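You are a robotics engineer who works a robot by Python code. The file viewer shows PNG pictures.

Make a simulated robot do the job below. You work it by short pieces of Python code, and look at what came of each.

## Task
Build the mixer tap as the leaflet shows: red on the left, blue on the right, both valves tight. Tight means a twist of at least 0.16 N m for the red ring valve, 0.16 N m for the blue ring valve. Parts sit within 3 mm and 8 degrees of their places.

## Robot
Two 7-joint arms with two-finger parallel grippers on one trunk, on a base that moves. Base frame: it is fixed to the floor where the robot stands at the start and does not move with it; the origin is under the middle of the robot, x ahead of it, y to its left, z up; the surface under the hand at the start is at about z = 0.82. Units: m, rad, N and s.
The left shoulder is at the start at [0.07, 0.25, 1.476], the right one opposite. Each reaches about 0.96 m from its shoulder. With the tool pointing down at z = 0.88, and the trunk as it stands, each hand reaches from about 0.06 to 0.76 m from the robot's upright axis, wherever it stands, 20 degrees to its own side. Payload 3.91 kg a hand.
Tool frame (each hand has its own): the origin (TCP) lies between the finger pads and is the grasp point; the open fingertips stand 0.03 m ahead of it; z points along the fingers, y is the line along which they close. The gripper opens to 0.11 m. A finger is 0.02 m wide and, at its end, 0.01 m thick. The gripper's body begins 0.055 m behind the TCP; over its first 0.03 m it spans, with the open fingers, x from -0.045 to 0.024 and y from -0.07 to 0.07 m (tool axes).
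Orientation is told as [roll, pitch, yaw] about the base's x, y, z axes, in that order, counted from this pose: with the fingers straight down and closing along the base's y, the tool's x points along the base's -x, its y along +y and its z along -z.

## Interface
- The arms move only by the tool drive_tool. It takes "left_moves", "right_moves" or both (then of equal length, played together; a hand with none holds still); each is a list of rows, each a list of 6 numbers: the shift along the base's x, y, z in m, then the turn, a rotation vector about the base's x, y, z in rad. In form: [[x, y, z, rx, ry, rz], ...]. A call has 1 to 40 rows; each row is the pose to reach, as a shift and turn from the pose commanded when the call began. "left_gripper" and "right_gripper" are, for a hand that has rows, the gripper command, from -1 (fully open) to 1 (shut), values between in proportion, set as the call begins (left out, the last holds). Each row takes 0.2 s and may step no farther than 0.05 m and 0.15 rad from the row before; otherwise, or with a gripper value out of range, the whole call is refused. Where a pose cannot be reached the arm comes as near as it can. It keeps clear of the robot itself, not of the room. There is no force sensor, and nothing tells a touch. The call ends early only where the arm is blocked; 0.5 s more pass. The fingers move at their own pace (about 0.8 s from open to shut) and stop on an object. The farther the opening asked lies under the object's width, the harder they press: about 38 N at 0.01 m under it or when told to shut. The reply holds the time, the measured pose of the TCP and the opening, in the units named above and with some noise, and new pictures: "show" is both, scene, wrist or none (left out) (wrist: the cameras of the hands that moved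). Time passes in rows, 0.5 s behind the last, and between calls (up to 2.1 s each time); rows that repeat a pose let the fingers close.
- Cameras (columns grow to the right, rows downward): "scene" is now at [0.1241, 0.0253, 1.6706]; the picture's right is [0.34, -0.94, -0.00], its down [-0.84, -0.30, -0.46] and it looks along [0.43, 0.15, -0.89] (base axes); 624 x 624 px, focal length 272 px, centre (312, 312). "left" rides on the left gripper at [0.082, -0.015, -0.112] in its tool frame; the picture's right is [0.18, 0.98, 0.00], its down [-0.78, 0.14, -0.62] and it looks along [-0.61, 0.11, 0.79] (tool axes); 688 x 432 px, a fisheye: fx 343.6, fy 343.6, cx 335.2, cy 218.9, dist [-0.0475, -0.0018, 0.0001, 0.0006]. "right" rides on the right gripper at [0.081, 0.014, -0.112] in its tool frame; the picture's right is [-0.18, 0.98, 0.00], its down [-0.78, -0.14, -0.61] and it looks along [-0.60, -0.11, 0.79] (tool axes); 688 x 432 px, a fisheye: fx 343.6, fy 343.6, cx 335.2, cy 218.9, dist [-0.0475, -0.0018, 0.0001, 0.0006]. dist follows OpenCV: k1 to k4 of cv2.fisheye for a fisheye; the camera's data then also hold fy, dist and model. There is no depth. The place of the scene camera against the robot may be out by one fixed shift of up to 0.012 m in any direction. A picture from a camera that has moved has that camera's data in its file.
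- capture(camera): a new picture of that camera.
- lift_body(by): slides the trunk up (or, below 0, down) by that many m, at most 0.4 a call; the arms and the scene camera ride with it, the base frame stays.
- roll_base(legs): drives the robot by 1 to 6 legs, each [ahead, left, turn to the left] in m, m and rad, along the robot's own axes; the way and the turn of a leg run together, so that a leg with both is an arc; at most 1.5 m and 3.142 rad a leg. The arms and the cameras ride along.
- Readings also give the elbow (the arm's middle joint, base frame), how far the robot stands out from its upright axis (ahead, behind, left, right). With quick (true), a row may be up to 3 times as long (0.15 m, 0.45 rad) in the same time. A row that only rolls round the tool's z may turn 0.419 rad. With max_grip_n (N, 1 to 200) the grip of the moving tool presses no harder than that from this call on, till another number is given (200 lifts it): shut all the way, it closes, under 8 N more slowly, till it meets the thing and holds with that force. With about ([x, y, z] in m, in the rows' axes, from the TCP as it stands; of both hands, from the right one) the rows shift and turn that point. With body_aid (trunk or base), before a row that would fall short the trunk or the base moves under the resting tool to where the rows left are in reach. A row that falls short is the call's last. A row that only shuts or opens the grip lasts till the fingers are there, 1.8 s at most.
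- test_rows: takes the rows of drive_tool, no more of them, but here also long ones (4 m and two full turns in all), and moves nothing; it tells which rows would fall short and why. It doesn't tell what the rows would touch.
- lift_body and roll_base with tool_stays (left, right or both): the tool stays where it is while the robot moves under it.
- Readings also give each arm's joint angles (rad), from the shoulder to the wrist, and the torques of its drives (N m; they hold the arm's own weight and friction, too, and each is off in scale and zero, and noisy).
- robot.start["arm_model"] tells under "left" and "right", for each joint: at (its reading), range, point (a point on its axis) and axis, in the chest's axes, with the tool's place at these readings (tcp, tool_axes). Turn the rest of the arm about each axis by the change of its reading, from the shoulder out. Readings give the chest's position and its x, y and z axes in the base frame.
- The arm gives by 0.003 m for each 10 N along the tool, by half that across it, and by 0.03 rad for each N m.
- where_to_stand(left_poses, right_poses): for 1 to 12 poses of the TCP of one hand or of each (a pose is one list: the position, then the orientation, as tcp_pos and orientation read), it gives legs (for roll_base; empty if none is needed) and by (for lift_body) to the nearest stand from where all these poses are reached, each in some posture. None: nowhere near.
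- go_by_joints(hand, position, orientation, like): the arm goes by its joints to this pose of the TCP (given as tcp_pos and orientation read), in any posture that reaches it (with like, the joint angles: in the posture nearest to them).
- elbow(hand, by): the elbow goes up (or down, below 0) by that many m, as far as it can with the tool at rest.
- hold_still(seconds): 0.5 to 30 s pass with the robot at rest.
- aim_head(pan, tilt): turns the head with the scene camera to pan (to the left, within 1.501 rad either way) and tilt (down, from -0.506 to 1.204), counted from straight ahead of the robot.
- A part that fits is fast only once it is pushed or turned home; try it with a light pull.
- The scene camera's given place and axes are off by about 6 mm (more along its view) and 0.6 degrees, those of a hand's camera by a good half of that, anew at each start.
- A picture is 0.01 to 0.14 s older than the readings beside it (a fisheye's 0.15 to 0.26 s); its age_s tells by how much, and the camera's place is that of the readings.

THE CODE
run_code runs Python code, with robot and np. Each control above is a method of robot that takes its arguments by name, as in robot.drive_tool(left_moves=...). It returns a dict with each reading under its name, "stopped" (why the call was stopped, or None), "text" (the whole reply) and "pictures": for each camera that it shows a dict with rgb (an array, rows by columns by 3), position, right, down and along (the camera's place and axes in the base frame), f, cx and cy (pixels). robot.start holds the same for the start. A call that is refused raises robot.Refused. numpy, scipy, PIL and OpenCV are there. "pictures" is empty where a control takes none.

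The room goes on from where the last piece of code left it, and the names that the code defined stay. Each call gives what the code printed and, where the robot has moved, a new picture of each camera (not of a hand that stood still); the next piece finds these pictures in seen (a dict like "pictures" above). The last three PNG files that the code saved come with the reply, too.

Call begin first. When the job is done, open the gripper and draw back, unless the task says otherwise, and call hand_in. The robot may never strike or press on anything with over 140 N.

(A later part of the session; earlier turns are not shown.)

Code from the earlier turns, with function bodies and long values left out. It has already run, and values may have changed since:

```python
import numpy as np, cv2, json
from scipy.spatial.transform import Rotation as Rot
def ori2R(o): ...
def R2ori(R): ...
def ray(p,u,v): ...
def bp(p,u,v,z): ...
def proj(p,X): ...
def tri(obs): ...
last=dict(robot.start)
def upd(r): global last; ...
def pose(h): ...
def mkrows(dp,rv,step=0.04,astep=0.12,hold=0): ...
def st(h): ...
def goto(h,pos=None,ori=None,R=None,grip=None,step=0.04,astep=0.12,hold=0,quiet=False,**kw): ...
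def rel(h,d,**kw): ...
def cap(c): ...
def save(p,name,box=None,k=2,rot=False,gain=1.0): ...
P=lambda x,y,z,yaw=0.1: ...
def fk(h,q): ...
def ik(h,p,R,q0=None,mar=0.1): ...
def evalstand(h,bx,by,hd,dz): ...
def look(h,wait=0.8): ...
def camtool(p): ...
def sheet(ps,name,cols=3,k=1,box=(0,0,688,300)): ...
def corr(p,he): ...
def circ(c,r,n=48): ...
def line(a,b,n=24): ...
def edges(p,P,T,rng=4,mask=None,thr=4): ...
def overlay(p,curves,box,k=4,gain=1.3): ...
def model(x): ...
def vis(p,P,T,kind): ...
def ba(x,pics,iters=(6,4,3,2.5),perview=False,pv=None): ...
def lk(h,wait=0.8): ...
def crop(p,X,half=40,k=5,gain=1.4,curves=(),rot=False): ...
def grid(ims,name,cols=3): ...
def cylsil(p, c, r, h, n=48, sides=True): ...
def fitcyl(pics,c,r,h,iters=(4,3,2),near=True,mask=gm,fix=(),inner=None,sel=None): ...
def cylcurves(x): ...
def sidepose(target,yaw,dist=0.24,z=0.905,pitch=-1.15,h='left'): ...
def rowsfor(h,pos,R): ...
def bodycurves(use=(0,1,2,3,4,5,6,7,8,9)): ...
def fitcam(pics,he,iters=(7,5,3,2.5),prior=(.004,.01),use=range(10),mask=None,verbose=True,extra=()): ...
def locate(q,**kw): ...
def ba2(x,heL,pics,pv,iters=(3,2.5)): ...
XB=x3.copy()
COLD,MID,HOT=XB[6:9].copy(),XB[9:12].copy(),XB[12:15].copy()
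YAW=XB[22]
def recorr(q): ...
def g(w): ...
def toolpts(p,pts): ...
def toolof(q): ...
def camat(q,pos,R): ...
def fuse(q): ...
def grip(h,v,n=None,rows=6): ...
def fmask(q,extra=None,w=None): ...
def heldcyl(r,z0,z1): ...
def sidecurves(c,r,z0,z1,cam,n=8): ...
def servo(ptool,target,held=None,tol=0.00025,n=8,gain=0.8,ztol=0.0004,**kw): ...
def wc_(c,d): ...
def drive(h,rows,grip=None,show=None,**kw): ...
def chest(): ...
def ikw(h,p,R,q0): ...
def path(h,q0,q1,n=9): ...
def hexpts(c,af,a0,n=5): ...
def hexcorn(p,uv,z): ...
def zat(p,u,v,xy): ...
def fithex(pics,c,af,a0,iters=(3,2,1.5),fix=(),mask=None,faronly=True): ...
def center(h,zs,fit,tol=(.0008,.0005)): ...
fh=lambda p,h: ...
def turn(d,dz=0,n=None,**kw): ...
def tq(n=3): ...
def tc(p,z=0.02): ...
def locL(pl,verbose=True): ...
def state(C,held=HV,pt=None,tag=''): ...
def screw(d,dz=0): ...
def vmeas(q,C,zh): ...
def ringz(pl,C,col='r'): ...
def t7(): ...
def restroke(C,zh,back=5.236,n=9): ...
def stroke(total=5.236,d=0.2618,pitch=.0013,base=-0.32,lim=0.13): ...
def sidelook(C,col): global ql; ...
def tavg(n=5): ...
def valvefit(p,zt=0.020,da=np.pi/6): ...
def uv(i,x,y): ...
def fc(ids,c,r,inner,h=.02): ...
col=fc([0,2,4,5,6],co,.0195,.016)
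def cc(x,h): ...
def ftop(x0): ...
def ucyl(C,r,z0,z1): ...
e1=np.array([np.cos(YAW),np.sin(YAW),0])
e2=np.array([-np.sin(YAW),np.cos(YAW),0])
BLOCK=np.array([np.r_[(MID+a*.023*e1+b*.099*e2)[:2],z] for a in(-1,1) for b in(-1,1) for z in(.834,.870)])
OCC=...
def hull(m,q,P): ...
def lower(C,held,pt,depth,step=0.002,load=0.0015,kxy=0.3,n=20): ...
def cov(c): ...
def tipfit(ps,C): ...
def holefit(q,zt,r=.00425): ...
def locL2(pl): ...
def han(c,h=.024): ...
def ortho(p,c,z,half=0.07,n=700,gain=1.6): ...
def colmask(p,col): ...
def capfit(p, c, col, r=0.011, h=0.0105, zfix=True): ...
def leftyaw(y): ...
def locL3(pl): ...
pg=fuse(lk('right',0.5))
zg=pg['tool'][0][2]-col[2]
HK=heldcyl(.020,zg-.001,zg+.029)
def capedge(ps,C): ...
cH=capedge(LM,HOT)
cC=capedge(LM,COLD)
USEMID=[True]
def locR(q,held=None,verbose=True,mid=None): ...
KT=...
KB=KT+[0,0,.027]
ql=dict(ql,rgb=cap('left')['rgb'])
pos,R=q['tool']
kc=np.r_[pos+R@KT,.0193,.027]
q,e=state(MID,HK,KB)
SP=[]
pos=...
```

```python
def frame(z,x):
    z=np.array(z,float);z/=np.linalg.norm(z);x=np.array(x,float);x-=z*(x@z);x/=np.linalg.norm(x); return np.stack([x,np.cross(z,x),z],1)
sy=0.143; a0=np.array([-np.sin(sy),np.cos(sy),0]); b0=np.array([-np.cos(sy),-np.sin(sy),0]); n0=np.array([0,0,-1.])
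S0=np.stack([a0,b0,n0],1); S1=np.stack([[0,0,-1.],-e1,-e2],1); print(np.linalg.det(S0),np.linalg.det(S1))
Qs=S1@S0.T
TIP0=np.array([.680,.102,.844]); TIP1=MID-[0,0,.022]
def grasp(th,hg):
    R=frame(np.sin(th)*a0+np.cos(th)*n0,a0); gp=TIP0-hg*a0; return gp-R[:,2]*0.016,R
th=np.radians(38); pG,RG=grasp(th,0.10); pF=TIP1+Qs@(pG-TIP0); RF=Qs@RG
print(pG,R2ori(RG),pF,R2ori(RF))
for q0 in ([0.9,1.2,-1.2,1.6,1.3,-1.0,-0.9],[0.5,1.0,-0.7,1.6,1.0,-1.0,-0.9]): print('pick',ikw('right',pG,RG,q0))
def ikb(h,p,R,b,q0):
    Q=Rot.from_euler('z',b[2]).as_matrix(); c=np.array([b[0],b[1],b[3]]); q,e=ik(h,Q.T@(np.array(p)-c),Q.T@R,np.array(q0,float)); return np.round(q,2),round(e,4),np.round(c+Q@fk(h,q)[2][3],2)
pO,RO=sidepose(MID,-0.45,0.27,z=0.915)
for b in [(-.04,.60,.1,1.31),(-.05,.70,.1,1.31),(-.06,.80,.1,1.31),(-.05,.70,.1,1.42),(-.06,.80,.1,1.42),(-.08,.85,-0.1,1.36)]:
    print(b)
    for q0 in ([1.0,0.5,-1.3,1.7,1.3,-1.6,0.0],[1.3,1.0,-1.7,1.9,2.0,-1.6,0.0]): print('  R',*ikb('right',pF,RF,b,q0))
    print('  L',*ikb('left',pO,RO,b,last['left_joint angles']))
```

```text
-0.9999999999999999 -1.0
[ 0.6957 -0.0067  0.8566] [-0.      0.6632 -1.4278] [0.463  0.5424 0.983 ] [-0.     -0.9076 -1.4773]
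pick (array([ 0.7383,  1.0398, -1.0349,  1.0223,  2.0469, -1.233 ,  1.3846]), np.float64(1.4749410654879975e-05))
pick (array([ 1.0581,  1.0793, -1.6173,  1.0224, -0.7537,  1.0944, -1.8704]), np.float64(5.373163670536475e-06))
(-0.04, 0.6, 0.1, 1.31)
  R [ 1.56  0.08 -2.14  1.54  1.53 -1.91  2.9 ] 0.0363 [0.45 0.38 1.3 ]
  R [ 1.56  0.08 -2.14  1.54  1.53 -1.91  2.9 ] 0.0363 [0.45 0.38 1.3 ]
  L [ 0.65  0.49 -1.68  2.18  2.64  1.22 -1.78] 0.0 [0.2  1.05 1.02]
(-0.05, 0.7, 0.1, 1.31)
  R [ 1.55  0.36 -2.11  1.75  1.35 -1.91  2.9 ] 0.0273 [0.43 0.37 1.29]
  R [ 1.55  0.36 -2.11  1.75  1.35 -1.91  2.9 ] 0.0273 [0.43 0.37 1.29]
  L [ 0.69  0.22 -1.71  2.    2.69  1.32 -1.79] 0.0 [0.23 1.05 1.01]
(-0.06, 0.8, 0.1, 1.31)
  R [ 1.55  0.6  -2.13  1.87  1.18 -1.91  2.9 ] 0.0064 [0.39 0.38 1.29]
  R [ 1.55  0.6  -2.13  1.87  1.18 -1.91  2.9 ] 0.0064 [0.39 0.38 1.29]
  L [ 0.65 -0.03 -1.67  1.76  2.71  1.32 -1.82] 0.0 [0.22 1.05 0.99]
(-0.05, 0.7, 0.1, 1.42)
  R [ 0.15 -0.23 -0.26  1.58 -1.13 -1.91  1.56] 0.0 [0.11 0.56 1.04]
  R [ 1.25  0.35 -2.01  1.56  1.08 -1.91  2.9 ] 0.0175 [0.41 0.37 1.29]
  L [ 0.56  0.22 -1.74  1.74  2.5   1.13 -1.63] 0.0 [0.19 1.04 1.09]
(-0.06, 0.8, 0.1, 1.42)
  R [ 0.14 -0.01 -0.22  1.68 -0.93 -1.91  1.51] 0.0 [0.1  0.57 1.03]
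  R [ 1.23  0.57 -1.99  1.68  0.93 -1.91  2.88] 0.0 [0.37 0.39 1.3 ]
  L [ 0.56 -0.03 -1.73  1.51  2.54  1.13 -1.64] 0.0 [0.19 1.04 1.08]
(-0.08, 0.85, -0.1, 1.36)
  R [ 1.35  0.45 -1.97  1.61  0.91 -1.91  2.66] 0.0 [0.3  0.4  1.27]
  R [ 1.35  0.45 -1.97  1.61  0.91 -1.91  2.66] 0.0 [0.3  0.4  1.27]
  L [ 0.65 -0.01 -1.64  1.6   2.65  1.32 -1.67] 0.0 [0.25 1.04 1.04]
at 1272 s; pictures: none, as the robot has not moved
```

```python
import inspect
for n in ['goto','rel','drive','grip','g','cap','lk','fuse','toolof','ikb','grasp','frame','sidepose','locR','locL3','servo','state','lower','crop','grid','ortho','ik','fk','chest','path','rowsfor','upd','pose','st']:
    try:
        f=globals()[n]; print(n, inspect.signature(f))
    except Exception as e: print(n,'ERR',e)
ps=cap('scene'); save(ps['rgb'],'s.png') if False else None
from PIL import Image
Image.fromarray(ps['rgb']).resize((1248,1248),Image.LANCZOS).save('s.png')
pr=cap('right'); Image.fromarray(pr['rgb']).resize((1376,864),Image.LANCZOS).save('r.png')
pl=cap('left'); Image.fromarray(pl['rgb']).resize((1376,864),Image.LANCZOS).save('l.png')
st('left'); st('right')
```

```text
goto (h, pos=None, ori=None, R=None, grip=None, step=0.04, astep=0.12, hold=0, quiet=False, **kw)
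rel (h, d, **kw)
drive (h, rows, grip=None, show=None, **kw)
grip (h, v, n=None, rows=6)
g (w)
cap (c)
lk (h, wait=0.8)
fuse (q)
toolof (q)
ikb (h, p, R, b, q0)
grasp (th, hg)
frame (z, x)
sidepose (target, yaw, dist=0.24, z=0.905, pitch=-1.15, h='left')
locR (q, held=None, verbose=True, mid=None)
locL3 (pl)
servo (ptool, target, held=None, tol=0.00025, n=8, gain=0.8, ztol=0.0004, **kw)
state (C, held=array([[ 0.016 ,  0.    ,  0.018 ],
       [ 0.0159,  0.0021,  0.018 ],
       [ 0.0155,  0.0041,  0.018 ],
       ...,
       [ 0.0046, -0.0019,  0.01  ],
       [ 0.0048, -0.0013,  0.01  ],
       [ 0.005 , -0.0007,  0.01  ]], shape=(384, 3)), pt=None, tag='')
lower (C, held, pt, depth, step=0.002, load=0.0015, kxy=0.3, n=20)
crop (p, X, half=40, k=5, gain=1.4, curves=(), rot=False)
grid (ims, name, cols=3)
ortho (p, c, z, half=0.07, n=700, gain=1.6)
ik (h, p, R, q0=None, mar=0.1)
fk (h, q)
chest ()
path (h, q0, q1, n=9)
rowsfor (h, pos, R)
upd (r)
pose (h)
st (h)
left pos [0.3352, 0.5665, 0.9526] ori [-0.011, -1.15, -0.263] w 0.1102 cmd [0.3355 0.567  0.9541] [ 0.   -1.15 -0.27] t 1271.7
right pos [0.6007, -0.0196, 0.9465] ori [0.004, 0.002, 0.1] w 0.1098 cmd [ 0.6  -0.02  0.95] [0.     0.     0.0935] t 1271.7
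at 1272 s; pictures: s.png, r.png, l.png
```

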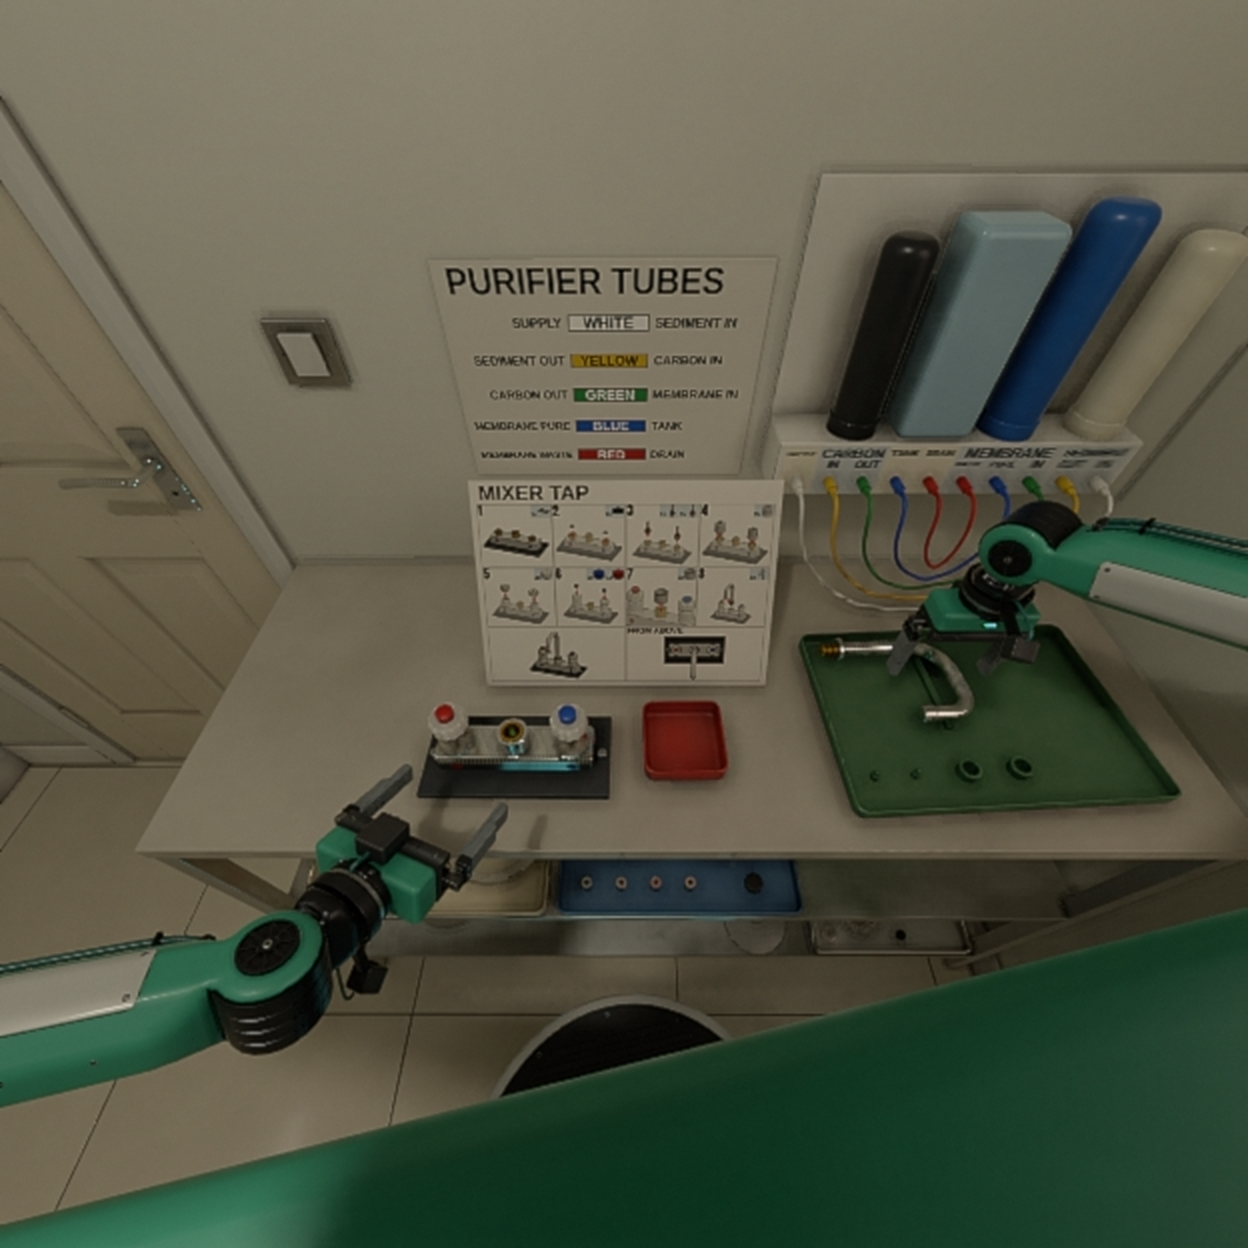

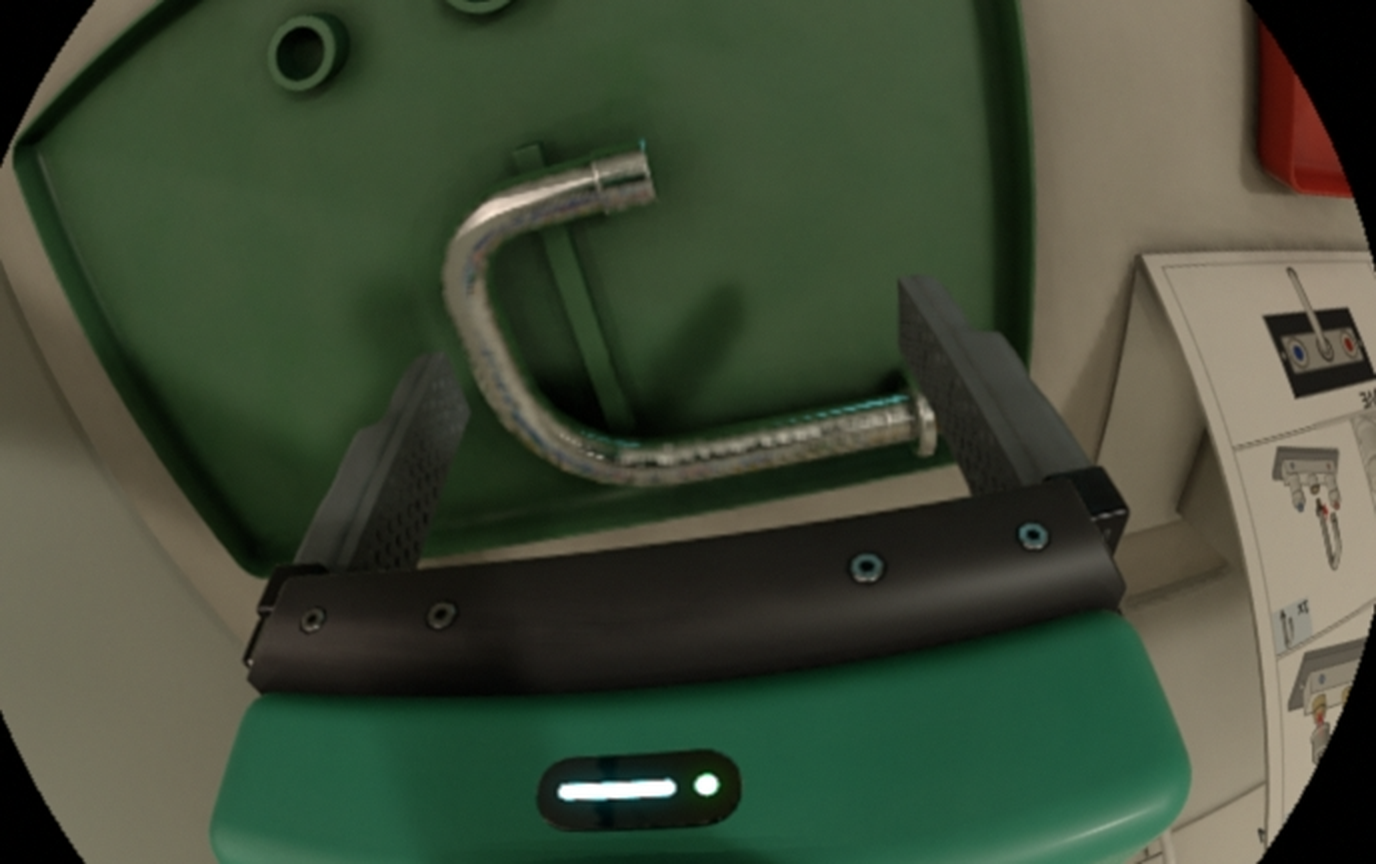

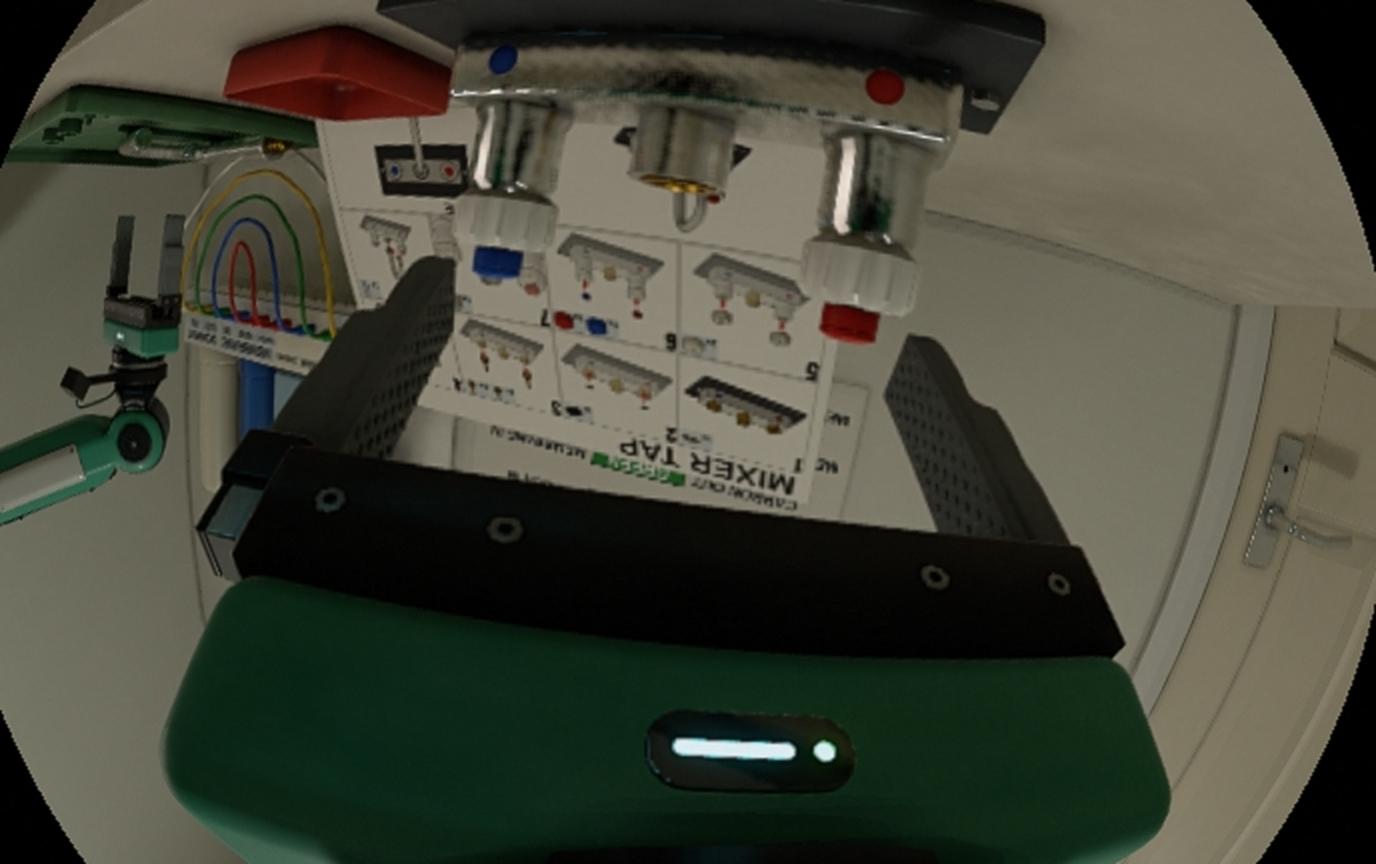

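```python
out=grasp(0.663,0.10)
print(type(out),len(out))
for o in out: print(np.round(o,4))
print('ikb',ikb('right',pG,RG,(-0.012,0.323,0.301,1.31),np.array([0.93,1.37,-1.26,1.80,1.37,-1.29,0.64])))
print('a0',a0,'b0',b0,'n0',n0,'TIP0',TIP0,'TIP1',TIP1)
print(np.round(Qs,3))
r=robot.hold_still(seconds=0.5); print(r['text'])
for h in ('left','right'):
    print(h,[j['range'] for j in robot.start['arm_model'][h]['joints']] if 'joints' in robot.start['arm_model'][h] else robot.start['arm_model'][h].keys())
import dis
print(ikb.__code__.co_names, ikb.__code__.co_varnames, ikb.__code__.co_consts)
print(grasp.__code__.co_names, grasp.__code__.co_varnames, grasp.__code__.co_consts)
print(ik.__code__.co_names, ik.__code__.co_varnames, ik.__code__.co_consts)
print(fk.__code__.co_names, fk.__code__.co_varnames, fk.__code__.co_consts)
```

```text
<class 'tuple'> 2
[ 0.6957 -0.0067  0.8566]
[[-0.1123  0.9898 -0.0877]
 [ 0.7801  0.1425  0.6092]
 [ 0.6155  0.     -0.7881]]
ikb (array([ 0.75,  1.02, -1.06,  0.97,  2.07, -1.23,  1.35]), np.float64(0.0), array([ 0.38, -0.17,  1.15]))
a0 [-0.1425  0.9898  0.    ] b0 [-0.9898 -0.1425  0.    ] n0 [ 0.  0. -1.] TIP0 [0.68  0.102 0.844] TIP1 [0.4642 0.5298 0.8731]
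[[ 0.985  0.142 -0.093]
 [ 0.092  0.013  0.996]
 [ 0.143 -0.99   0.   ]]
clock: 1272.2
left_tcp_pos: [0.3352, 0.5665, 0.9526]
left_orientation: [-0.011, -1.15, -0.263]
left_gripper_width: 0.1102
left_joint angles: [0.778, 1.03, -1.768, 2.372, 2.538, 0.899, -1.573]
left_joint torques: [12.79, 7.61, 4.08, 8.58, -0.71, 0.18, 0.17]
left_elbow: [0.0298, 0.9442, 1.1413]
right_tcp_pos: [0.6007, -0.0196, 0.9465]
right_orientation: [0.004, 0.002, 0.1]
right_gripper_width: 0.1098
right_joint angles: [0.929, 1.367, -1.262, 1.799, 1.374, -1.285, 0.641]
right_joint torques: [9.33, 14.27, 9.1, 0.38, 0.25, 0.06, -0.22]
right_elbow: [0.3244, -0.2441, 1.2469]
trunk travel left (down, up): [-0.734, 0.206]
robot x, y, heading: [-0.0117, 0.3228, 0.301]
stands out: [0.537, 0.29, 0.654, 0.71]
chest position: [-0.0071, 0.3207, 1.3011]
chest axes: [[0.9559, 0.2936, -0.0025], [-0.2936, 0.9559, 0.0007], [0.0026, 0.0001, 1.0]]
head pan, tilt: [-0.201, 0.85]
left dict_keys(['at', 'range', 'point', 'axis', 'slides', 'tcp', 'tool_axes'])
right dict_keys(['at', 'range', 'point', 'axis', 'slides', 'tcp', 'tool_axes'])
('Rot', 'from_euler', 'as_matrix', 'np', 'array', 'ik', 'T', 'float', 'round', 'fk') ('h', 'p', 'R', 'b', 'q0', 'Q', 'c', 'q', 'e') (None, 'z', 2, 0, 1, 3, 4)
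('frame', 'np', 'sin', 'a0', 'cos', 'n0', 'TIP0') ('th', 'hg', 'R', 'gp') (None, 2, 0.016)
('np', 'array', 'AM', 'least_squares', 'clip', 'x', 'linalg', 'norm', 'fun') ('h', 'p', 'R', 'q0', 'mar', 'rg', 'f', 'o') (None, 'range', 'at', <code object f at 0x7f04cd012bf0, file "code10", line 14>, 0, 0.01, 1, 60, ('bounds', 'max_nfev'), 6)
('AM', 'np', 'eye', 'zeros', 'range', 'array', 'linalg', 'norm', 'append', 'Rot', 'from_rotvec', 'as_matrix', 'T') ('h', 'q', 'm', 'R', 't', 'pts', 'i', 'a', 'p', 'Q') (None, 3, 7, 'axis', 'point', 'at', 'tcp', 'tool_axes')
at 1272 s; pictures: scene
```

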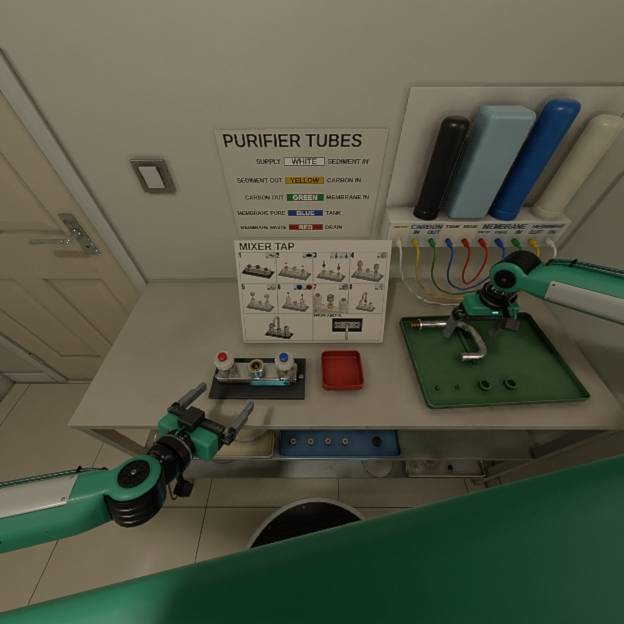

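```python
for h in ('left','right'): print(h,np.round(robot.start['arm_model'][h]['range'],2).tolist())
def grasp2(th,hg,side,back=0.016):
    z=np.sin(th)*a0+np.cos(th)*n0
    x=side*(np.cos(th)*a0-np.sin(th)*n0)
    R=np.column_stack([x,np.cross(z,x),z])
    p=TIP0-hg*a0-back*z
    return p,R,TIP1+Qs@(p-TIP0),Qs@R
def margin(h,q):
    rg=np.array(robot.start['arm_model'][h]['range']); return np.min(np.minimum(q-rg[:,0],rg[:,1]-q))
rng=np.random.default_rng(0)
def best(h,p,R,b,n=6,seeds=()):
    rg=np.array(robot.start['arm_model'][h]['range']); res=[]
    for s in list(seeds)+[rg[:,0]+(rg[:,1]-rg[:,0])*rng.uniform(0.2,0.8,7) for _ in range(n)]:
        q,e,el=ikb(h,p,R,b,np.array(s))
        if e<1e-3: res.append((round(margin(h,q),2),q,el))
    res.sort(key=lambda t:-t[0]); return res
for side in (1,-1):
  for th in (0.26,0.44):
    p,R,pf,Rf=grasp2(th,0.105,side)
    print('side',side,'th',th,'pick',np.round(p,3),np.round(R2ori(R),2),'final',np.round(pf,3),np.round(R2ori(Rf),2))
    for b in [(-0.012,0.323,0.301,1.31),(-0.012,0.45,0.0,1.31)]:
        r=best('left',pf,Rf,b); print('   final',b,r[:2])
    for b in [(0.03,0.15,-0.6,1.31),(0.03,0.0,-0.4,1.31),(0.03,0.0,-0.7,1.31)]:
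        r=best('left',p,R,b); print('   pick',b,r[:2])
```

```text
left [[-1.15, 2.97], [-0.4, 2.57], [-2.57, 2.57], [0.03, 2.51], [-2.86, 2.86], [-2.01, 2.01], [-3.0, 3.0]]
right [[-1.15, 2.97], [-0.4, 2.57], [-2.57, 2.57], [0.03, 2.51], [-2.86, 2.86], [-2.01, 2.01], [-3.0, 3.0]]
side 1 th 0.26 pick [ 0.696 -0.006  0.859] [-0.    0.26 -1.43] final [0.463 0.545 0.982] [-0.   -1.31 -1.48]
   final (-0.012, 0.323, 0.301, 1.31) [(np.float64(0.72), array([ 0.45,  0.5 , -0.6 ,  1.6 , -1.23,  1.29,  1.79]), array([0.08, 0.8 , 1.  ])), (np.float64(0.4), array([ 0.32,  0.22, -0.23,  1.6 , -1.54,  1.61,  1.86]), array([0.09, 0.7 , 0.95]))]
   final (-0.012, 0.45, 0.0, 1.31) [(np.float64(0.62), array([ 0.21,  0.64, -0.53,  1.89,  1.8 , -0.94, -1.19]), array([0.14, 0.93, 1.  ])), (np.float64(0.62), array([ 0.19,  0.61, -0.49,  1.89,  1.77, -0.98, -1.18]), array([0.13, 0.92, 0.99]))]
   pick (0.03, 0.15, -0.6, 1.31) [(np.float64(0.16), array([ 0.76,  0.35, -0.77,  1.17, -2.51,  1.85,  2.79]), array([0.52, 0.27, 1.05])), (np.float64(0.12), array([ 0.71,  0.29, -0.63,  1.17,  0.49, -1.89, -0.43]), array([0.5 , 0.26, 1.03]))]
   pick (0.03, 0.0, -0.4, 1.31) [(np.float64(0.62), array([ 1.26,  0.55, -1.79,  1.3 ,  1.35, -1.39, -0.19]), array([0.57, 0.25, 1.2 ])), (np.float64(0.14), array([ 0.69,  0.39, -0.75,  1.3 ,  0.58, -1.87, -0.52]), array([0.47, 0.24, 1.03]))]
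   pick (0.03, 0.0, -0.7, 1.31) [(np.float64(0.14), array([ 0.39,  0.73, -0.49,  1.57, -2.43,  1.87,  2.76]), array([0.51, 0.26, 1.04])), (np.float64(0.11), array([ 0.37,  0.69, -0.43,  1.57, -2.48,  1.9 ,  2.72]), array([0.5 , 0.26, 1.03]))]
side 1 th 0.44 pick [ 0.696 -0.009  0.858] [-0.    0.44 -1.43] final [0.463 0.544 0.985] [-0.   -1.13 -1.48]
   final (-0.012, 0.323, 0.301, 1.31) [(np.float64(0.84), array([ 0.87,  0.75, -1.25,  1.67, -0.97,  0.93,  1.76]), array([0.13, 0.9 , 1.12])), (np.float64(0.73), array([ 0.51,  0.54, -0.67,  1.67,  1.77, -1.28, -1.21]), array([0.1 , 0.82, 1.01]))]
   final (-0.012, 0.45, 0.0, 1.31) [(np.float64(0.56), array([ 0.46,  0.83, -0.86,  1.95,  1.74, -0.77, -1.  ]), array([0.19, 0.98, 1.06])), (np.float64(0.56), array([ 1.1 ,  0.96, -1.69,  1.95, -0.8 ,  0.37,  1.76]), array([0.27, 1.01, 1.2 ]))]
   pick (0.03, 0.15, -0.6, 1.31) [(np.float64(0.41), array([ 1.22,  0.39, -1.72,  1.02,  1.37, -1.6 , -0.14]), array([0.59, 0.23, 1.18])), (np.float64(0.24), array([ 1.03,  0.38, -1.32,  1.02,  1.04, -1.77, -0.2 ]), array([0.57, 0.24, 1.12]))]
   pick (0.03, 0.0, -0.4, 1.31) [(np.float64(0.4), array([ 1.19,  0.46, -1.69,  1.19,  1.25, -1.61, -0.22]), array([0.56, 0.22, 1.17])), (np.float64(0.18), array([ 0.98,  0.45, -1.29,  1.19, -2.2 ,  1.8 ,  2.82]), array([0.53, 0.23, 1.11]))]
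   pick (0.03, 0.0, -0.7, 1.31) [(np.float64(0.5), array([ 1.2 ,  0.9 , -1.78,  1.48,  1.34, -1.51, -0.06]), array([0.62, 0.22, 1.21])), (np.float64(0.46), array([ 1.13,  0.91, -1.67,  1.48,  1.29, -1.55, -0.07]), array([0.62, 0.23, 1.2 ]))]
side -1 th 0.26 pick [ 0.696 -0.006  0.859] [ 0.   -0.26  1.71] final [0.463 0.545 0.982] [0.   1.31 1.66]
   final (-0.012, 0.323, 0.301, 1.31) [(np.float64(0.91), array([ 0.68,  0.68, -1.02,  1.6 , -0.91,  1.03, -1.5 ]), array([0.11, 0.87, 1.07])), (np.float64(0.91), array([ 1.11,  0.76, -1.66,  1.6 , -0.36,  0.82, -1.86]), array([0.16, 0.91, 1.18]))]
   final (-0.012, 0.45, 0.0, 1.31) [(np.float64(0.62), array([ 0.57,  0.9 , -1.08,  1.89, -0.91,  0.59, -1.43]), array([0.2 , 1.  , 1.09])), (np.float64(0.62), array([ 0.26,  0.71, -0.62,  1.89, -1.27,  0.86, -1.22]), array([0.15, 0.95, 1.01]))]
   pick (0.03, 0.15, -0.6, 1.31) [(np.float64(0.65), array([ 1.3 ,  0.48, -1.86,  1.17, -1.66,  1.36, -0.08]), array([0.61, 0.26, 1.21])), (np.float64(0.58), array([ 1.37,  0.46, -1.99,  1.17, -1.56,  1.29, -0.08]), array([0.61, 0.25, 1.23]))]
   pick (0.03, 0.0, -0.4, 1.31) [(np.float64(0.5), array([ 1.13,  0.56, -1.57,  1.3 , -1.93,  1.51, -0.23]), array([0.55, 0.26, 1.16])), (np.float64(0.44), array([ 1.05,  0.56, -1.44,  1.3 , -2.02,  1.57, -0.26]), array([0.54, 0.27, 1.14]))]
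   pick (0.03, 0.0, -0.7, 1.31) [(np.float64(0.68), array([ 1.21,  0.99, -1.78,  1.57, -1.81,  1.33, -0.06]), array([0.62, 0.26, 1.22])), (np.float64(0.43), array([ 0.77,  0.97, -1.14,  1.57, -2.05,  1.58, -0.16]), array([0.58, 0.28, 1.14]))]
side -1 th 0.44 pick [ 0.696 -0.009  0.858] [ 0.   -0.44  1.71] final [0.463 0.544 0.985] [0.   1.13 1.66]
   final (-0.012, 0.323, 0.301, 1.31) [(np.float64(0.84), array([ 0.82,  0.73, -1.16,  1.67, -1.03,  0.97, -1.35]), array([0.12, 0.89, 1.11])), (np.float64(0.84), array([ 0.7 ,  0.68, -0.99,  1.67, -1.15,  1.06, -1.29]), array([0.11, 0.87, 1.07]))]
   final (-0.012, 0.45, 0.0, 1.31) [(np.float64(0.56), array([ 1.21,  0.94, -1.82,  1.95, -0.61,  0.32, -1.53]), array([0.28, 1.01, 1.22])), (np.float64(0.56), array([ 1.26,  0.93, -1.89,  1.95, -0.49,  0.3 , -1.63]), array([0.29, 1.01, 1.23]))]
   pick (0.03, 0.15, -0.6, 1.31) [(np.float64(0.1), array([ 0.7 , -0.3 ,  0.39,  1.02,  2.29,  1.86, -1.05]), array([0.38, 0.08, 1.03])), (np.float64(0.1), array([ 0.68, -0.24,  0.26,  1.02, -0.72, -1.91,  2.15]), array([0.39, 0.1 , 1.02]))]
   pick (0.03, 0.0, -0.4, 1.31) [(np.float64(0.14), array([ 0.89,  0.42, -1.13,  1.19, -2.34,  1.87, -0.38]), array([0.52, 0.22, 1.08])), (np.float64(0.1), array([ 0.58, -0.3 ,  0.29,  1.19, -0.83, -1.85,  1.88]), array([0.35, 0.01, 1.  ]))]
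   pick (0.03, 0.0, -0.7, 1.31) [(np.float64(0.54), array([ 1.26,  0.89, -1.86,  1.48, -1.77,  1.47, -0.05]), array([0.62, 0.22, 1.22])), (np.float64(0.16), array([ 0.67,  0.83, -0.95,  1.48, -2.22,  1.85, -0.22]), array([0.56, 0.25, 1.1 ]))]
at 1272 s; pictures: none, as the robot has not moved
```

```python
print(robot.start['text'][:1500])
for h in ('left','right'):
    o=fk(h,np.array(robot.start['arm_model'][h]['at']))
    print(h,[np.round(np.array(x),3).tolist() for x in o])
pG,RG,pF,RF=grasp2(0.28,0.105,-1)
seed=[1.21,0.99,-1.78,1.57,-1.81,1.33,-0.06]
for b in [(0.0,0.1,-0.5,1.31),(0.0,0.1,-0.7,1.31),(0.02,0.1,-0.6,1.31),(0.02,0.05,-0.6,1.31),(0.02,0.1,-0.6,1.25),(0.02,0.15,-0.6,1.25),(0.02,0.1,-0.6,1.38),(0.02,0.0,-0.3,1.31),(0.02,0.05,-0.45,1.31)]:
    print(b,ikb('left',pG,RG,b,np.array(seed)), ikb('left',pG+[0,0,0.12],RG,b,np.array(seed))[:2])
```

```text
clock: 0.0
left_tcp_pos: [0.5744, 0.3198, 1.1263]
left_orientation: [0.001, 0.001, 0.001]
left_gripper_width: 0.1102
left_joint angles: [0.853, 0.887, -1.002, 1.742, 1.143, -1.618, 0.717]
left_joint torques: [21.57, 8.1, 7.68, 4.76, 0.01, 0.18, 0.13]
left_elbow: [0.2781, 0.5486, 1.3104]
right_tcp_pos: [0.6391, -0.1796, 1.0789]
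right_orientation: [-0.002, 0.001, -0.001]
right_gripper_width: 0.1096
right_joint angles: [0.778, 0.421, -0.833, 1.449, 0.81, -1.745, 0.681]
right_joint torques: [19.5, 5.03, 6.86, 5.9, 0.36, 0.07, -0.21]
right_elbow: [0.3405, -0.3978, 1.2201]
trunk travel left (down, up): [-0.911, 0.029]
robot x, y, heading: [-0.0003, -0.001, 0.005]
stands out: [0.694, 0.29, 0.636, 0.487]
chest position: [0.0052, 0.0009, 1.4751]
chest axes: [[1.0, 0.0, -0.0039], [0.0, 1.0, -0.0007], [0.0039, 0.0007, 1.0]]
head pan, tilt: [0.346, 1.094]
left [[0.564, 0.319, -0.344], [[-1.0, -0.0, 0.007], [-0.0, 1.0, 0.001], [-0.007, 0.001, -1.0]], [[0.064, 0.173, 0.001], [0.064, 0.249, 0.001], [0.122, 0.342, -0.049], [0.272, 0.548, -0.165], [0.374, 0.484, -0.167], [0.563, 0.319, -0.154], [0.564, 0.319, -0.209]]]
right [[0.63, -0.181, -0.39], [[-1.0, -0.0, 0.007], [-0.0, 1.0, 0.0], [-0.007, 0.0, -1.0]], [[0.064, -0.175, 0.0], [0.064, -0.251, 0.0], [0.141, -0.3, -0.077], [0.335, -0.401, -0.254], [0.437, -0.337, -0.246], [0.629, -0.181, -0.2], [0.63, -0.181, -0.256]]]
(0.0, 0.1, -0.5, 1.31) (array([ 1.25,  0.42, -1.74,  1.06, -1.76,  1.44, -0.23]), np.float64(0.0), array([0.56, 0.25, 1.19])) (array([ 1.41,  0.52, -1.7 ,  1.25, -1.69,  1.6 , -0.17]), np.float64(0.0))
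(0.0, 0.1, -0.7, 1.31) (array([ 1.23,  0.74, -1.75,  1.29, -1.75,  1.4 , -0.11]), np.float64(0.0), array([0.6 , 0.26, 1.21])) (array([ 1.4 ,  0.83, -1.7 ,  1.46, -1.68,  1.58, -0.08]), np.float64(0.0))
(0.02, 0.1, -0.6, 1.31) (array([ 1.24,  0.6 , -1.75,  1.25, -1.76,  1.42, -0.11]), np.float64(0.0), array([0.6 , 0.26, 1.2 ])) (array([ 1.4 ,  0.69, -1.71,  1.43, -1.68,  1.6 , -0.06]), np.float64(0.0))
(0.02, 0.05, -0.6, 1.31) (array([ 1.24,  0.72, -1.76,  1.36, -1.78,  1.4 , -0.11]), np.float64(0.0), array([0.6 , 0.26, 1.21])) (array([ 1.4 ,  0.81, -1.71,  1.54, -1.7 ,  1.59, -0.08]), np.float64(0.0))
(0.02, 0.1, -0.6, 1.25) (array([ 1.32,  0.65, -1.73,  1.36, -1.73,  1.51, -0.08]), np.float64(0.0), array([0.61, 0.28, 1.17])) (array([ 1.49,  0.71, -1.68,  1.48, -1.63,  1.69, -0.05]), np.float64(0.0))
(0.02, 0.15, -0.6, 1.25) (array([ 1.32,  0.53, -1.72,  1.23, -1.71,  1.53, -0.09]), np.float64(0.0), array([0.6 , 0.28, 1.16])) (array([ 1.48,  0.59, -1.67,  1.36, -1.62,  1.69, -0.05]), np.float64(0.0))
(0.02, 0.1, -0.6, 1.38) (array([ 1.14,  0.52, -1.76,  1.09, -1.79,  1.32, -0.16]), np.float64(0.0), array([0.58, 0.24, 1.23])) (array([ 1.31,  0.64, -1.73,  1.34, -1.73,  1.49, -0.08]), np.float64(0.0))
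(0.02, 0.0, -0.3, 1.31) (array([ 1.25,  0.38, -1.77,  1.14, -1.8 ,  1.43, -0.29]), np.float64(0.0), array([0.54, 0.24, 1.19])) (array([ 1.42,  0.46, -1.72,  1.32, -1.72,  1.6 , -0.24]), np.float64(0.0))
(0.02, 0.05, -0.45, 1.31) (array([ 1.25,  0.49, -1.76,  1.2 , -1.78,  1.43, -0.19]), np.float64(0.0), array([0.57, 0.25, 1.19])) (array([ 1.41,  0.58, -1.71,  1.39, -1.7 ,  1.6 , -0.14]), np.float64(0.0))
at 1272 s; pictures: none, as the robot has not moved
```

```python
cmd={h:pose(h) for h in('left','right')}
goto('right',[0.58,0.0,1.08],[0,0,0.0935])
goto('right',[0.444,0.17,1.08],[0,0,0.30])
goto('left',[0.335,0.62,1.15],[0,-1.15,-0.1])
r=robot.hold_still(seconds=0.5); upd(r); print(r['text'])
```

```text
right pos [0.5812, 0.001, 1.0824] ori [-0.006, 0.003, 0.091] w 0.1098 cmd [0.58 0.   1.08] [0.     0.     0.0935] t 1273.6
right pos [0.4454, 0.1703, 1.0814] ori [-0.007, -0.003, 0.288] w 0.1098 cmd [0.444 0.17  1.08 ] [0.  0.  0.3] t 1275.3
SHORT: ['left hand out of reach, approached as far as the arm can: row 2 (row 2: joint 4 at its end (1 is at the shoulder); short by 0.004 m and 0.0 rad)']
left pos [0.3344, 0.5861, 1.0144] ori [-0.011, -1.152, -0.206] w 0.1102 cmd [0.3344 0.5861 1.0144] [-0.011 -1.152 -0.206] t 1276.8
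clock: 1277.3
left_tcp_pos: [0.3343, 0.5861, 1.0144]
left_orientation: [-0.01, -1.154, -0.203]
left_gripper_width: 0.1102
left_joint angles: [0.871, 1.107, -1.724, 2.513, 2.702, 0.976, -1.641]
left_joint torques: [12.81, 7.43, 4.21, 8.09, -0.77, 0.14, 0.15]
left_elbow: [0.0241, 0.9582, 1.1709]
right_tcp_pos: [0.4452, 0.1691, 1.0815]
right_orientation: [-0.007, -0.001, 0.288]
right_gripper_width: 0.1098
right_joint angles: [1.175, 1.169, -1.216, 2.393, 1.45, -1.677, 1.201]
right_joint torques: [9.68, 8.16, 7.12, 0.46, 0.37, 0.09, -0.37]
right_elbow: [0.3931, -0.1979, 1.2393]
trunk travel left (down, up): [-0.734, 0.206]
robot x, y, heading: [-0.0117, 0.3228, 0.301]
stands out: [0.468, 0.29, 0.668, 0.684]
chest position: [-0.0082, 0.3212, 1.2979]
chest axes: [[0.9559, 0.2935, -0.0026], [-0.2935, 0.9559, 0.0002], [0.0025, 0.0006, 1.0]]
head pan, tilt: [-0.201, 0.85]
at 1277 s; pictures: scene, right, left
```

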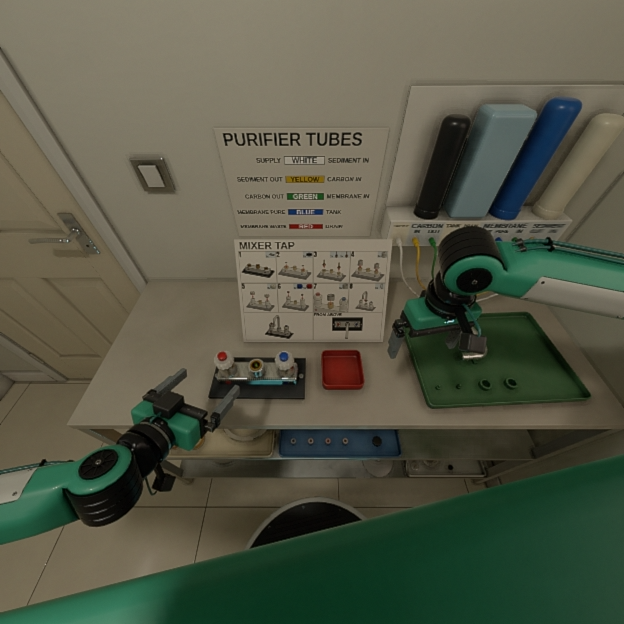

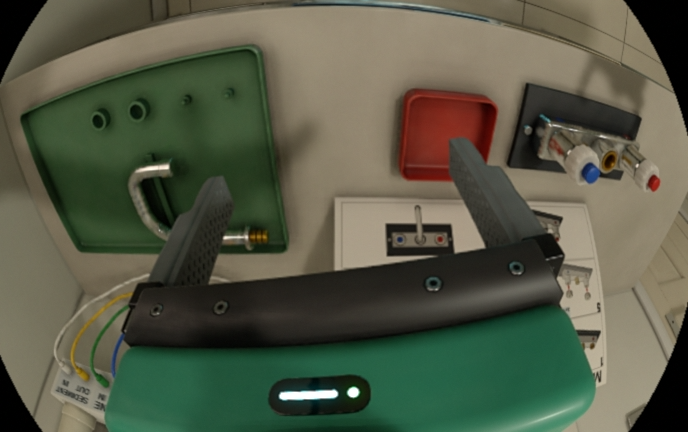

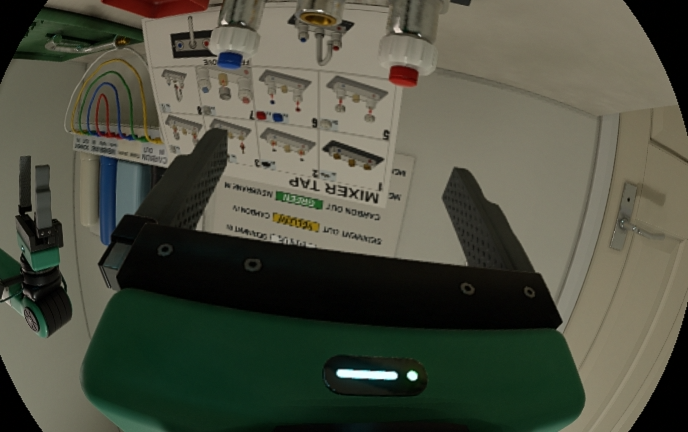

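```python
goto('left',[0.39,0.64,1.07],[0,-1.15,-0.1])
goto('left',[0.44,0.72,1.17],[0,-0.8,0.1])
r=robot.elbow(hand='right',by=-0.12); upd(r); print(r['text'])
cmd={h:pose(h) for h in('left','right')}
b=(-0.0117,0.3228,0.301,1.30)
Rt=Rot.from_euler('z',0.301+0.55).as_matrix()@RG
pt_=np.array([-0.0117+0.956*0.47-0.296*0.28,0.3228+0.296*0.47+0.956*0.28,1.12])
print(pt_,R2ori(Rt),ikb('left',pt_,Rt,b,np.array([1.4,0.9,-1.7,1.9,-1.7,1.6,-0.1])))
```

```text
left pos [0.3906, 0.6384, 1.0719] ori [0.005, -1.153, -0.108] w 0.1102 cmd [0.39 0.64 1.07] [-0.   -1.15 -0.1 ] t 1279.0
SHORT: ['left hand out of reach, approached as far as the arm can: row 1 (row 1: joint 3, 4, 5 at its end (1 is at the shoulder); short by 0.031 m and 0.087 rad)']
left pos [0.3918, 0.642, 1.0751] ori [-0.002, -1.143, -0.094] w 0.1102 cmd [0.3918 0.642  1.0751] [-0.002 -1.143 -0.094] t 1279.7
clock: 1281.2
left_tcp_pos: [0.3918, 0.6422, 1.0749]
left_orientation: [0.0, -1.143, -0.096]
left_gripper_width: 0.1102
left_joint angles: [1.901, 0.916, -2.552, 2.491, 2.857, 1.066, -1.121]
left_joint torques: [17.2, -4.22, 5.05, 3.45, -0.79, 0.63, 0.19]
left_elbow: [0.1221, 0.9485, 1.3658]
right_tcp_pos: [0.4456, 0.1691, 1.081]
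right_orientation: [-0.004, -0.003, 0.297]
right_gripper_width: 0.1098
right_joint angles: [0.646, 0.967, -0.593, 2.391, 1.328, -2.007, 1.126]
right_joint torques: [9.68, 11.83, 5.8, 1.09, 0.29, 0.0, -0.28]
right_elbow: [0.3723, -0.1619, 1.1198]
trunk travel left (down, up): [-0.734, 0.206]
robot x, y, heading: [-0.0117, 0.3228, 0.301]
stands out: [0.533, 0.29, 0.642, 0.656]
chest position: [-0.0063, 0.3221, 1.2992]
chest axes: [[0.956, 0.2935, -0.0029], [-0.2935, 0.956, 0.0001], [0.0028, 0.0008, 1.0]]
head pan, tilt: [-0.201, 0.85]
[0.3547 0.7296 1.12  ] [ 0.     -0.28    2.5648] (array([ 1.6 ,  0.94, -1.61,  2.03, -1.49,  1.83,  0.23]), np.float64(0.0), array([0.13, 0.95, 1.31]))
at 1281 s; pictures: scene, left
```

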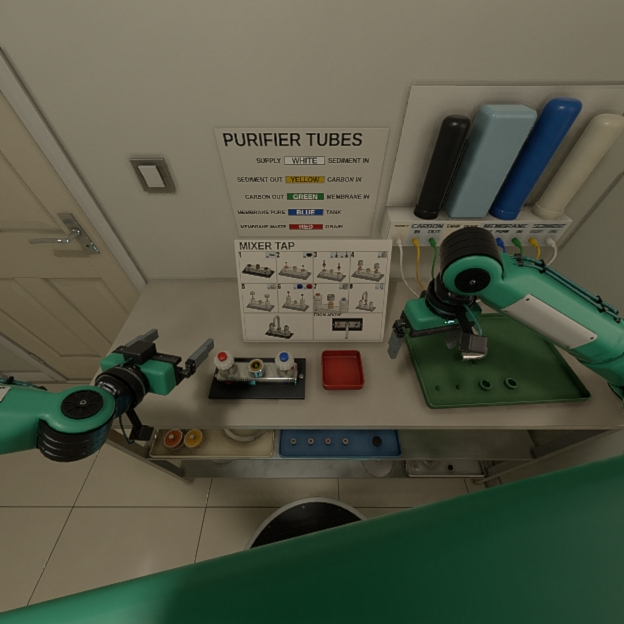

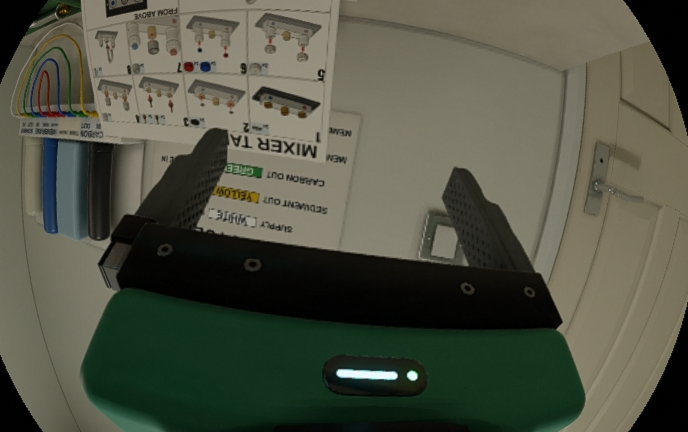

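```python
r=robot.lift_body(by=0.08); upd(r); print(r['stopped'], r['chest position'])
pt2=pt_+[0,0,0.07]
q,e,el=ikb('left',pt2,Rt,(-0.0117,0.3228,0.301,1.38),np.array([1.5,0.94,-1.61,2.03,-1.49,1.83,0.23])); print(q,e,el)
try:
    r=robot.go_by_joints(hand='left',position=pt2.tolist(),orientation=list(map(float,R2ori(Rt))),like=q.tolist()); upd(r); print(r['text'])
except robot.Refused as ex: print('refused',ex)
cmd={h:pose(h) for h in('left','right')}
```

```text
None [-0.0065, 0.321, 1.3791]
[ 1.55  0.94 -1.58  2.03 -1.52  1.83  0.23] 0.0 [0.13 0.95 1.38]
clock: 1288.7
left_tcp_pos: [0.3561, 0.7288, 1.1902]
left_orientation: [0.004, -0.283, 2.562]
left_gripper_width: 0.1102
left_joint angles: [1.649, 0.955, -1.679, 2.065, -1.485, 1.784, 0.236]
left_joint torques: [21.61, -1.27, 7.32, 0.6, 0.03, 0.46, 0.08]
left_elbow: [0.1261, 0.9513, 1.3934]
right_tcp_pos: [0.4457, 0.1701, 1.1612]
right_orientation: [-0.005, -0.002, 0.297]
right_gripper_width: 0.1098
right_joint angles: [0.649, 0.969, -0.593, 2.395, 1.332, -2.009, 1.127]
right_joint torques: [9.18, 11.81, 5.95, 2.08, 0.25, 0.22, -0.28]
right_elbow: [0.3722, -0.1627, 1.2027]
trunk travel left (down, up): [-0.814, 0.126]
robot x, y, heading: [-0.0117, 0.3228, 0.301]
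stands out: [0.579, 0.29, 0.637, 0.656]
chest position: [-0.0062, 0.321, 1.3789]
chest axes: [[0.9559, 0.2936, -0.0033], [-0.2936, 0.9559, 0.0002], [0.0032, 0.0008, 1.0]]
head pan, tilt: [-0.201, 0.85]
at 1289 s; pictures: scene, right, left
```

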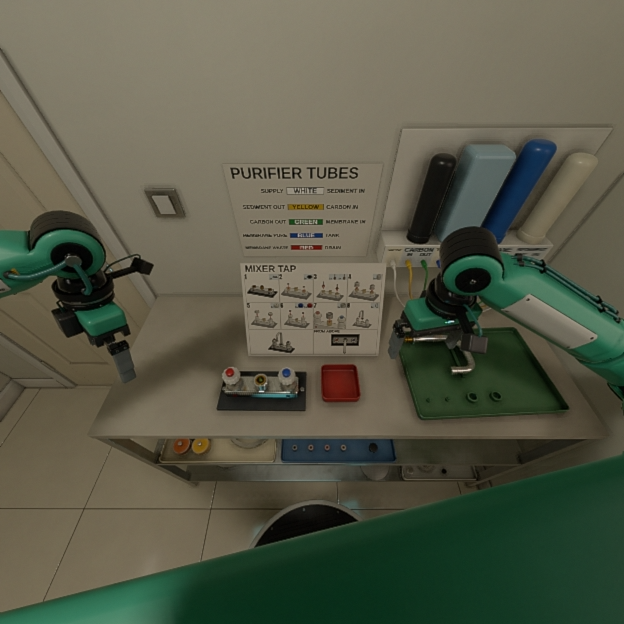

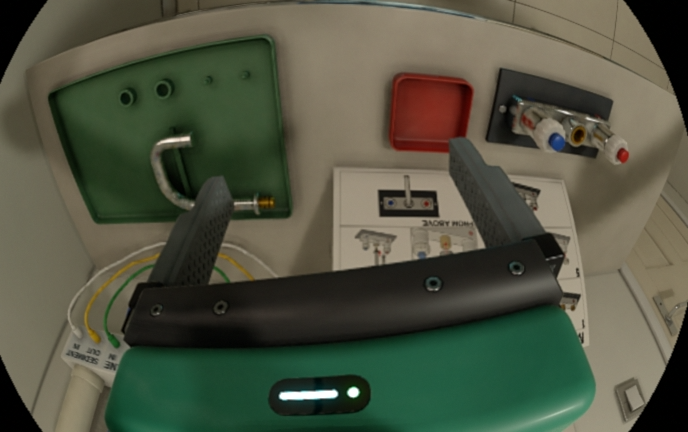

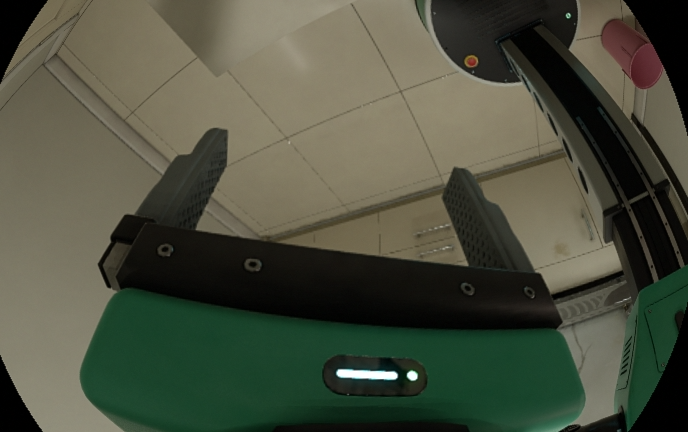

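```python
pl=seen['left']
for uv in [(612,33),(645,70)]:
    print(uv,[np.round(bp(pl,uv,z),3) for z in (0.0,0.3,0.5)])
b=(-0.0117,0.3228,0.301,1.379)
qr=np.array(last['right_joint angles'])
def c2w(a,l,z,b=b): return np.array([b[0]+np.cos(b[2])*a-np.sin(b[2])*l,b[1]+np.sin(b[2])*a+np.cos(b[2])*l,z])
for (a,l,z,pit,yw) in [(0.45,-0.15,1.10,-0.8,0.2),(0.42,-0.12,1.08,-0.6,0.3),(0.5,-0.15,1.12,-1.1,0.2),(0.45,-0.05,1.08,-0.8,0.4)]:
    for seed in ([0.1,0.3,0.0,2.0,0.3,-1.2,0.3],):
        q,e,el=ikb('right',c2w(a,l,z),ori2R([0,pit,0.301+yw]),b,np.array(seed))
        d=el-np.array([b[0],b[1],0]); ea=np.cos(b[2])*d[0]+np.sin(b[2])*d[1]; ell=-np.sin(b[2])*d[0]+np.cos(b[2])*d[1]
        print((a,l,z,pit,yw),q,e,'elbow',round(ea,2),round(ell,2),el[2])
```

```text
Traceback (most recent call last):
  File "code112", line 3, in <module>
    print(uv,[np.round(bp(pl,uv,z),3) for z in (0.0,0.3,0.5)])
                       ~~^^^^^^^^^
TypeError: bp() missing 1 required positional argument: 'z'
at 1289 s; pictures: none, as the robot has not moved
```

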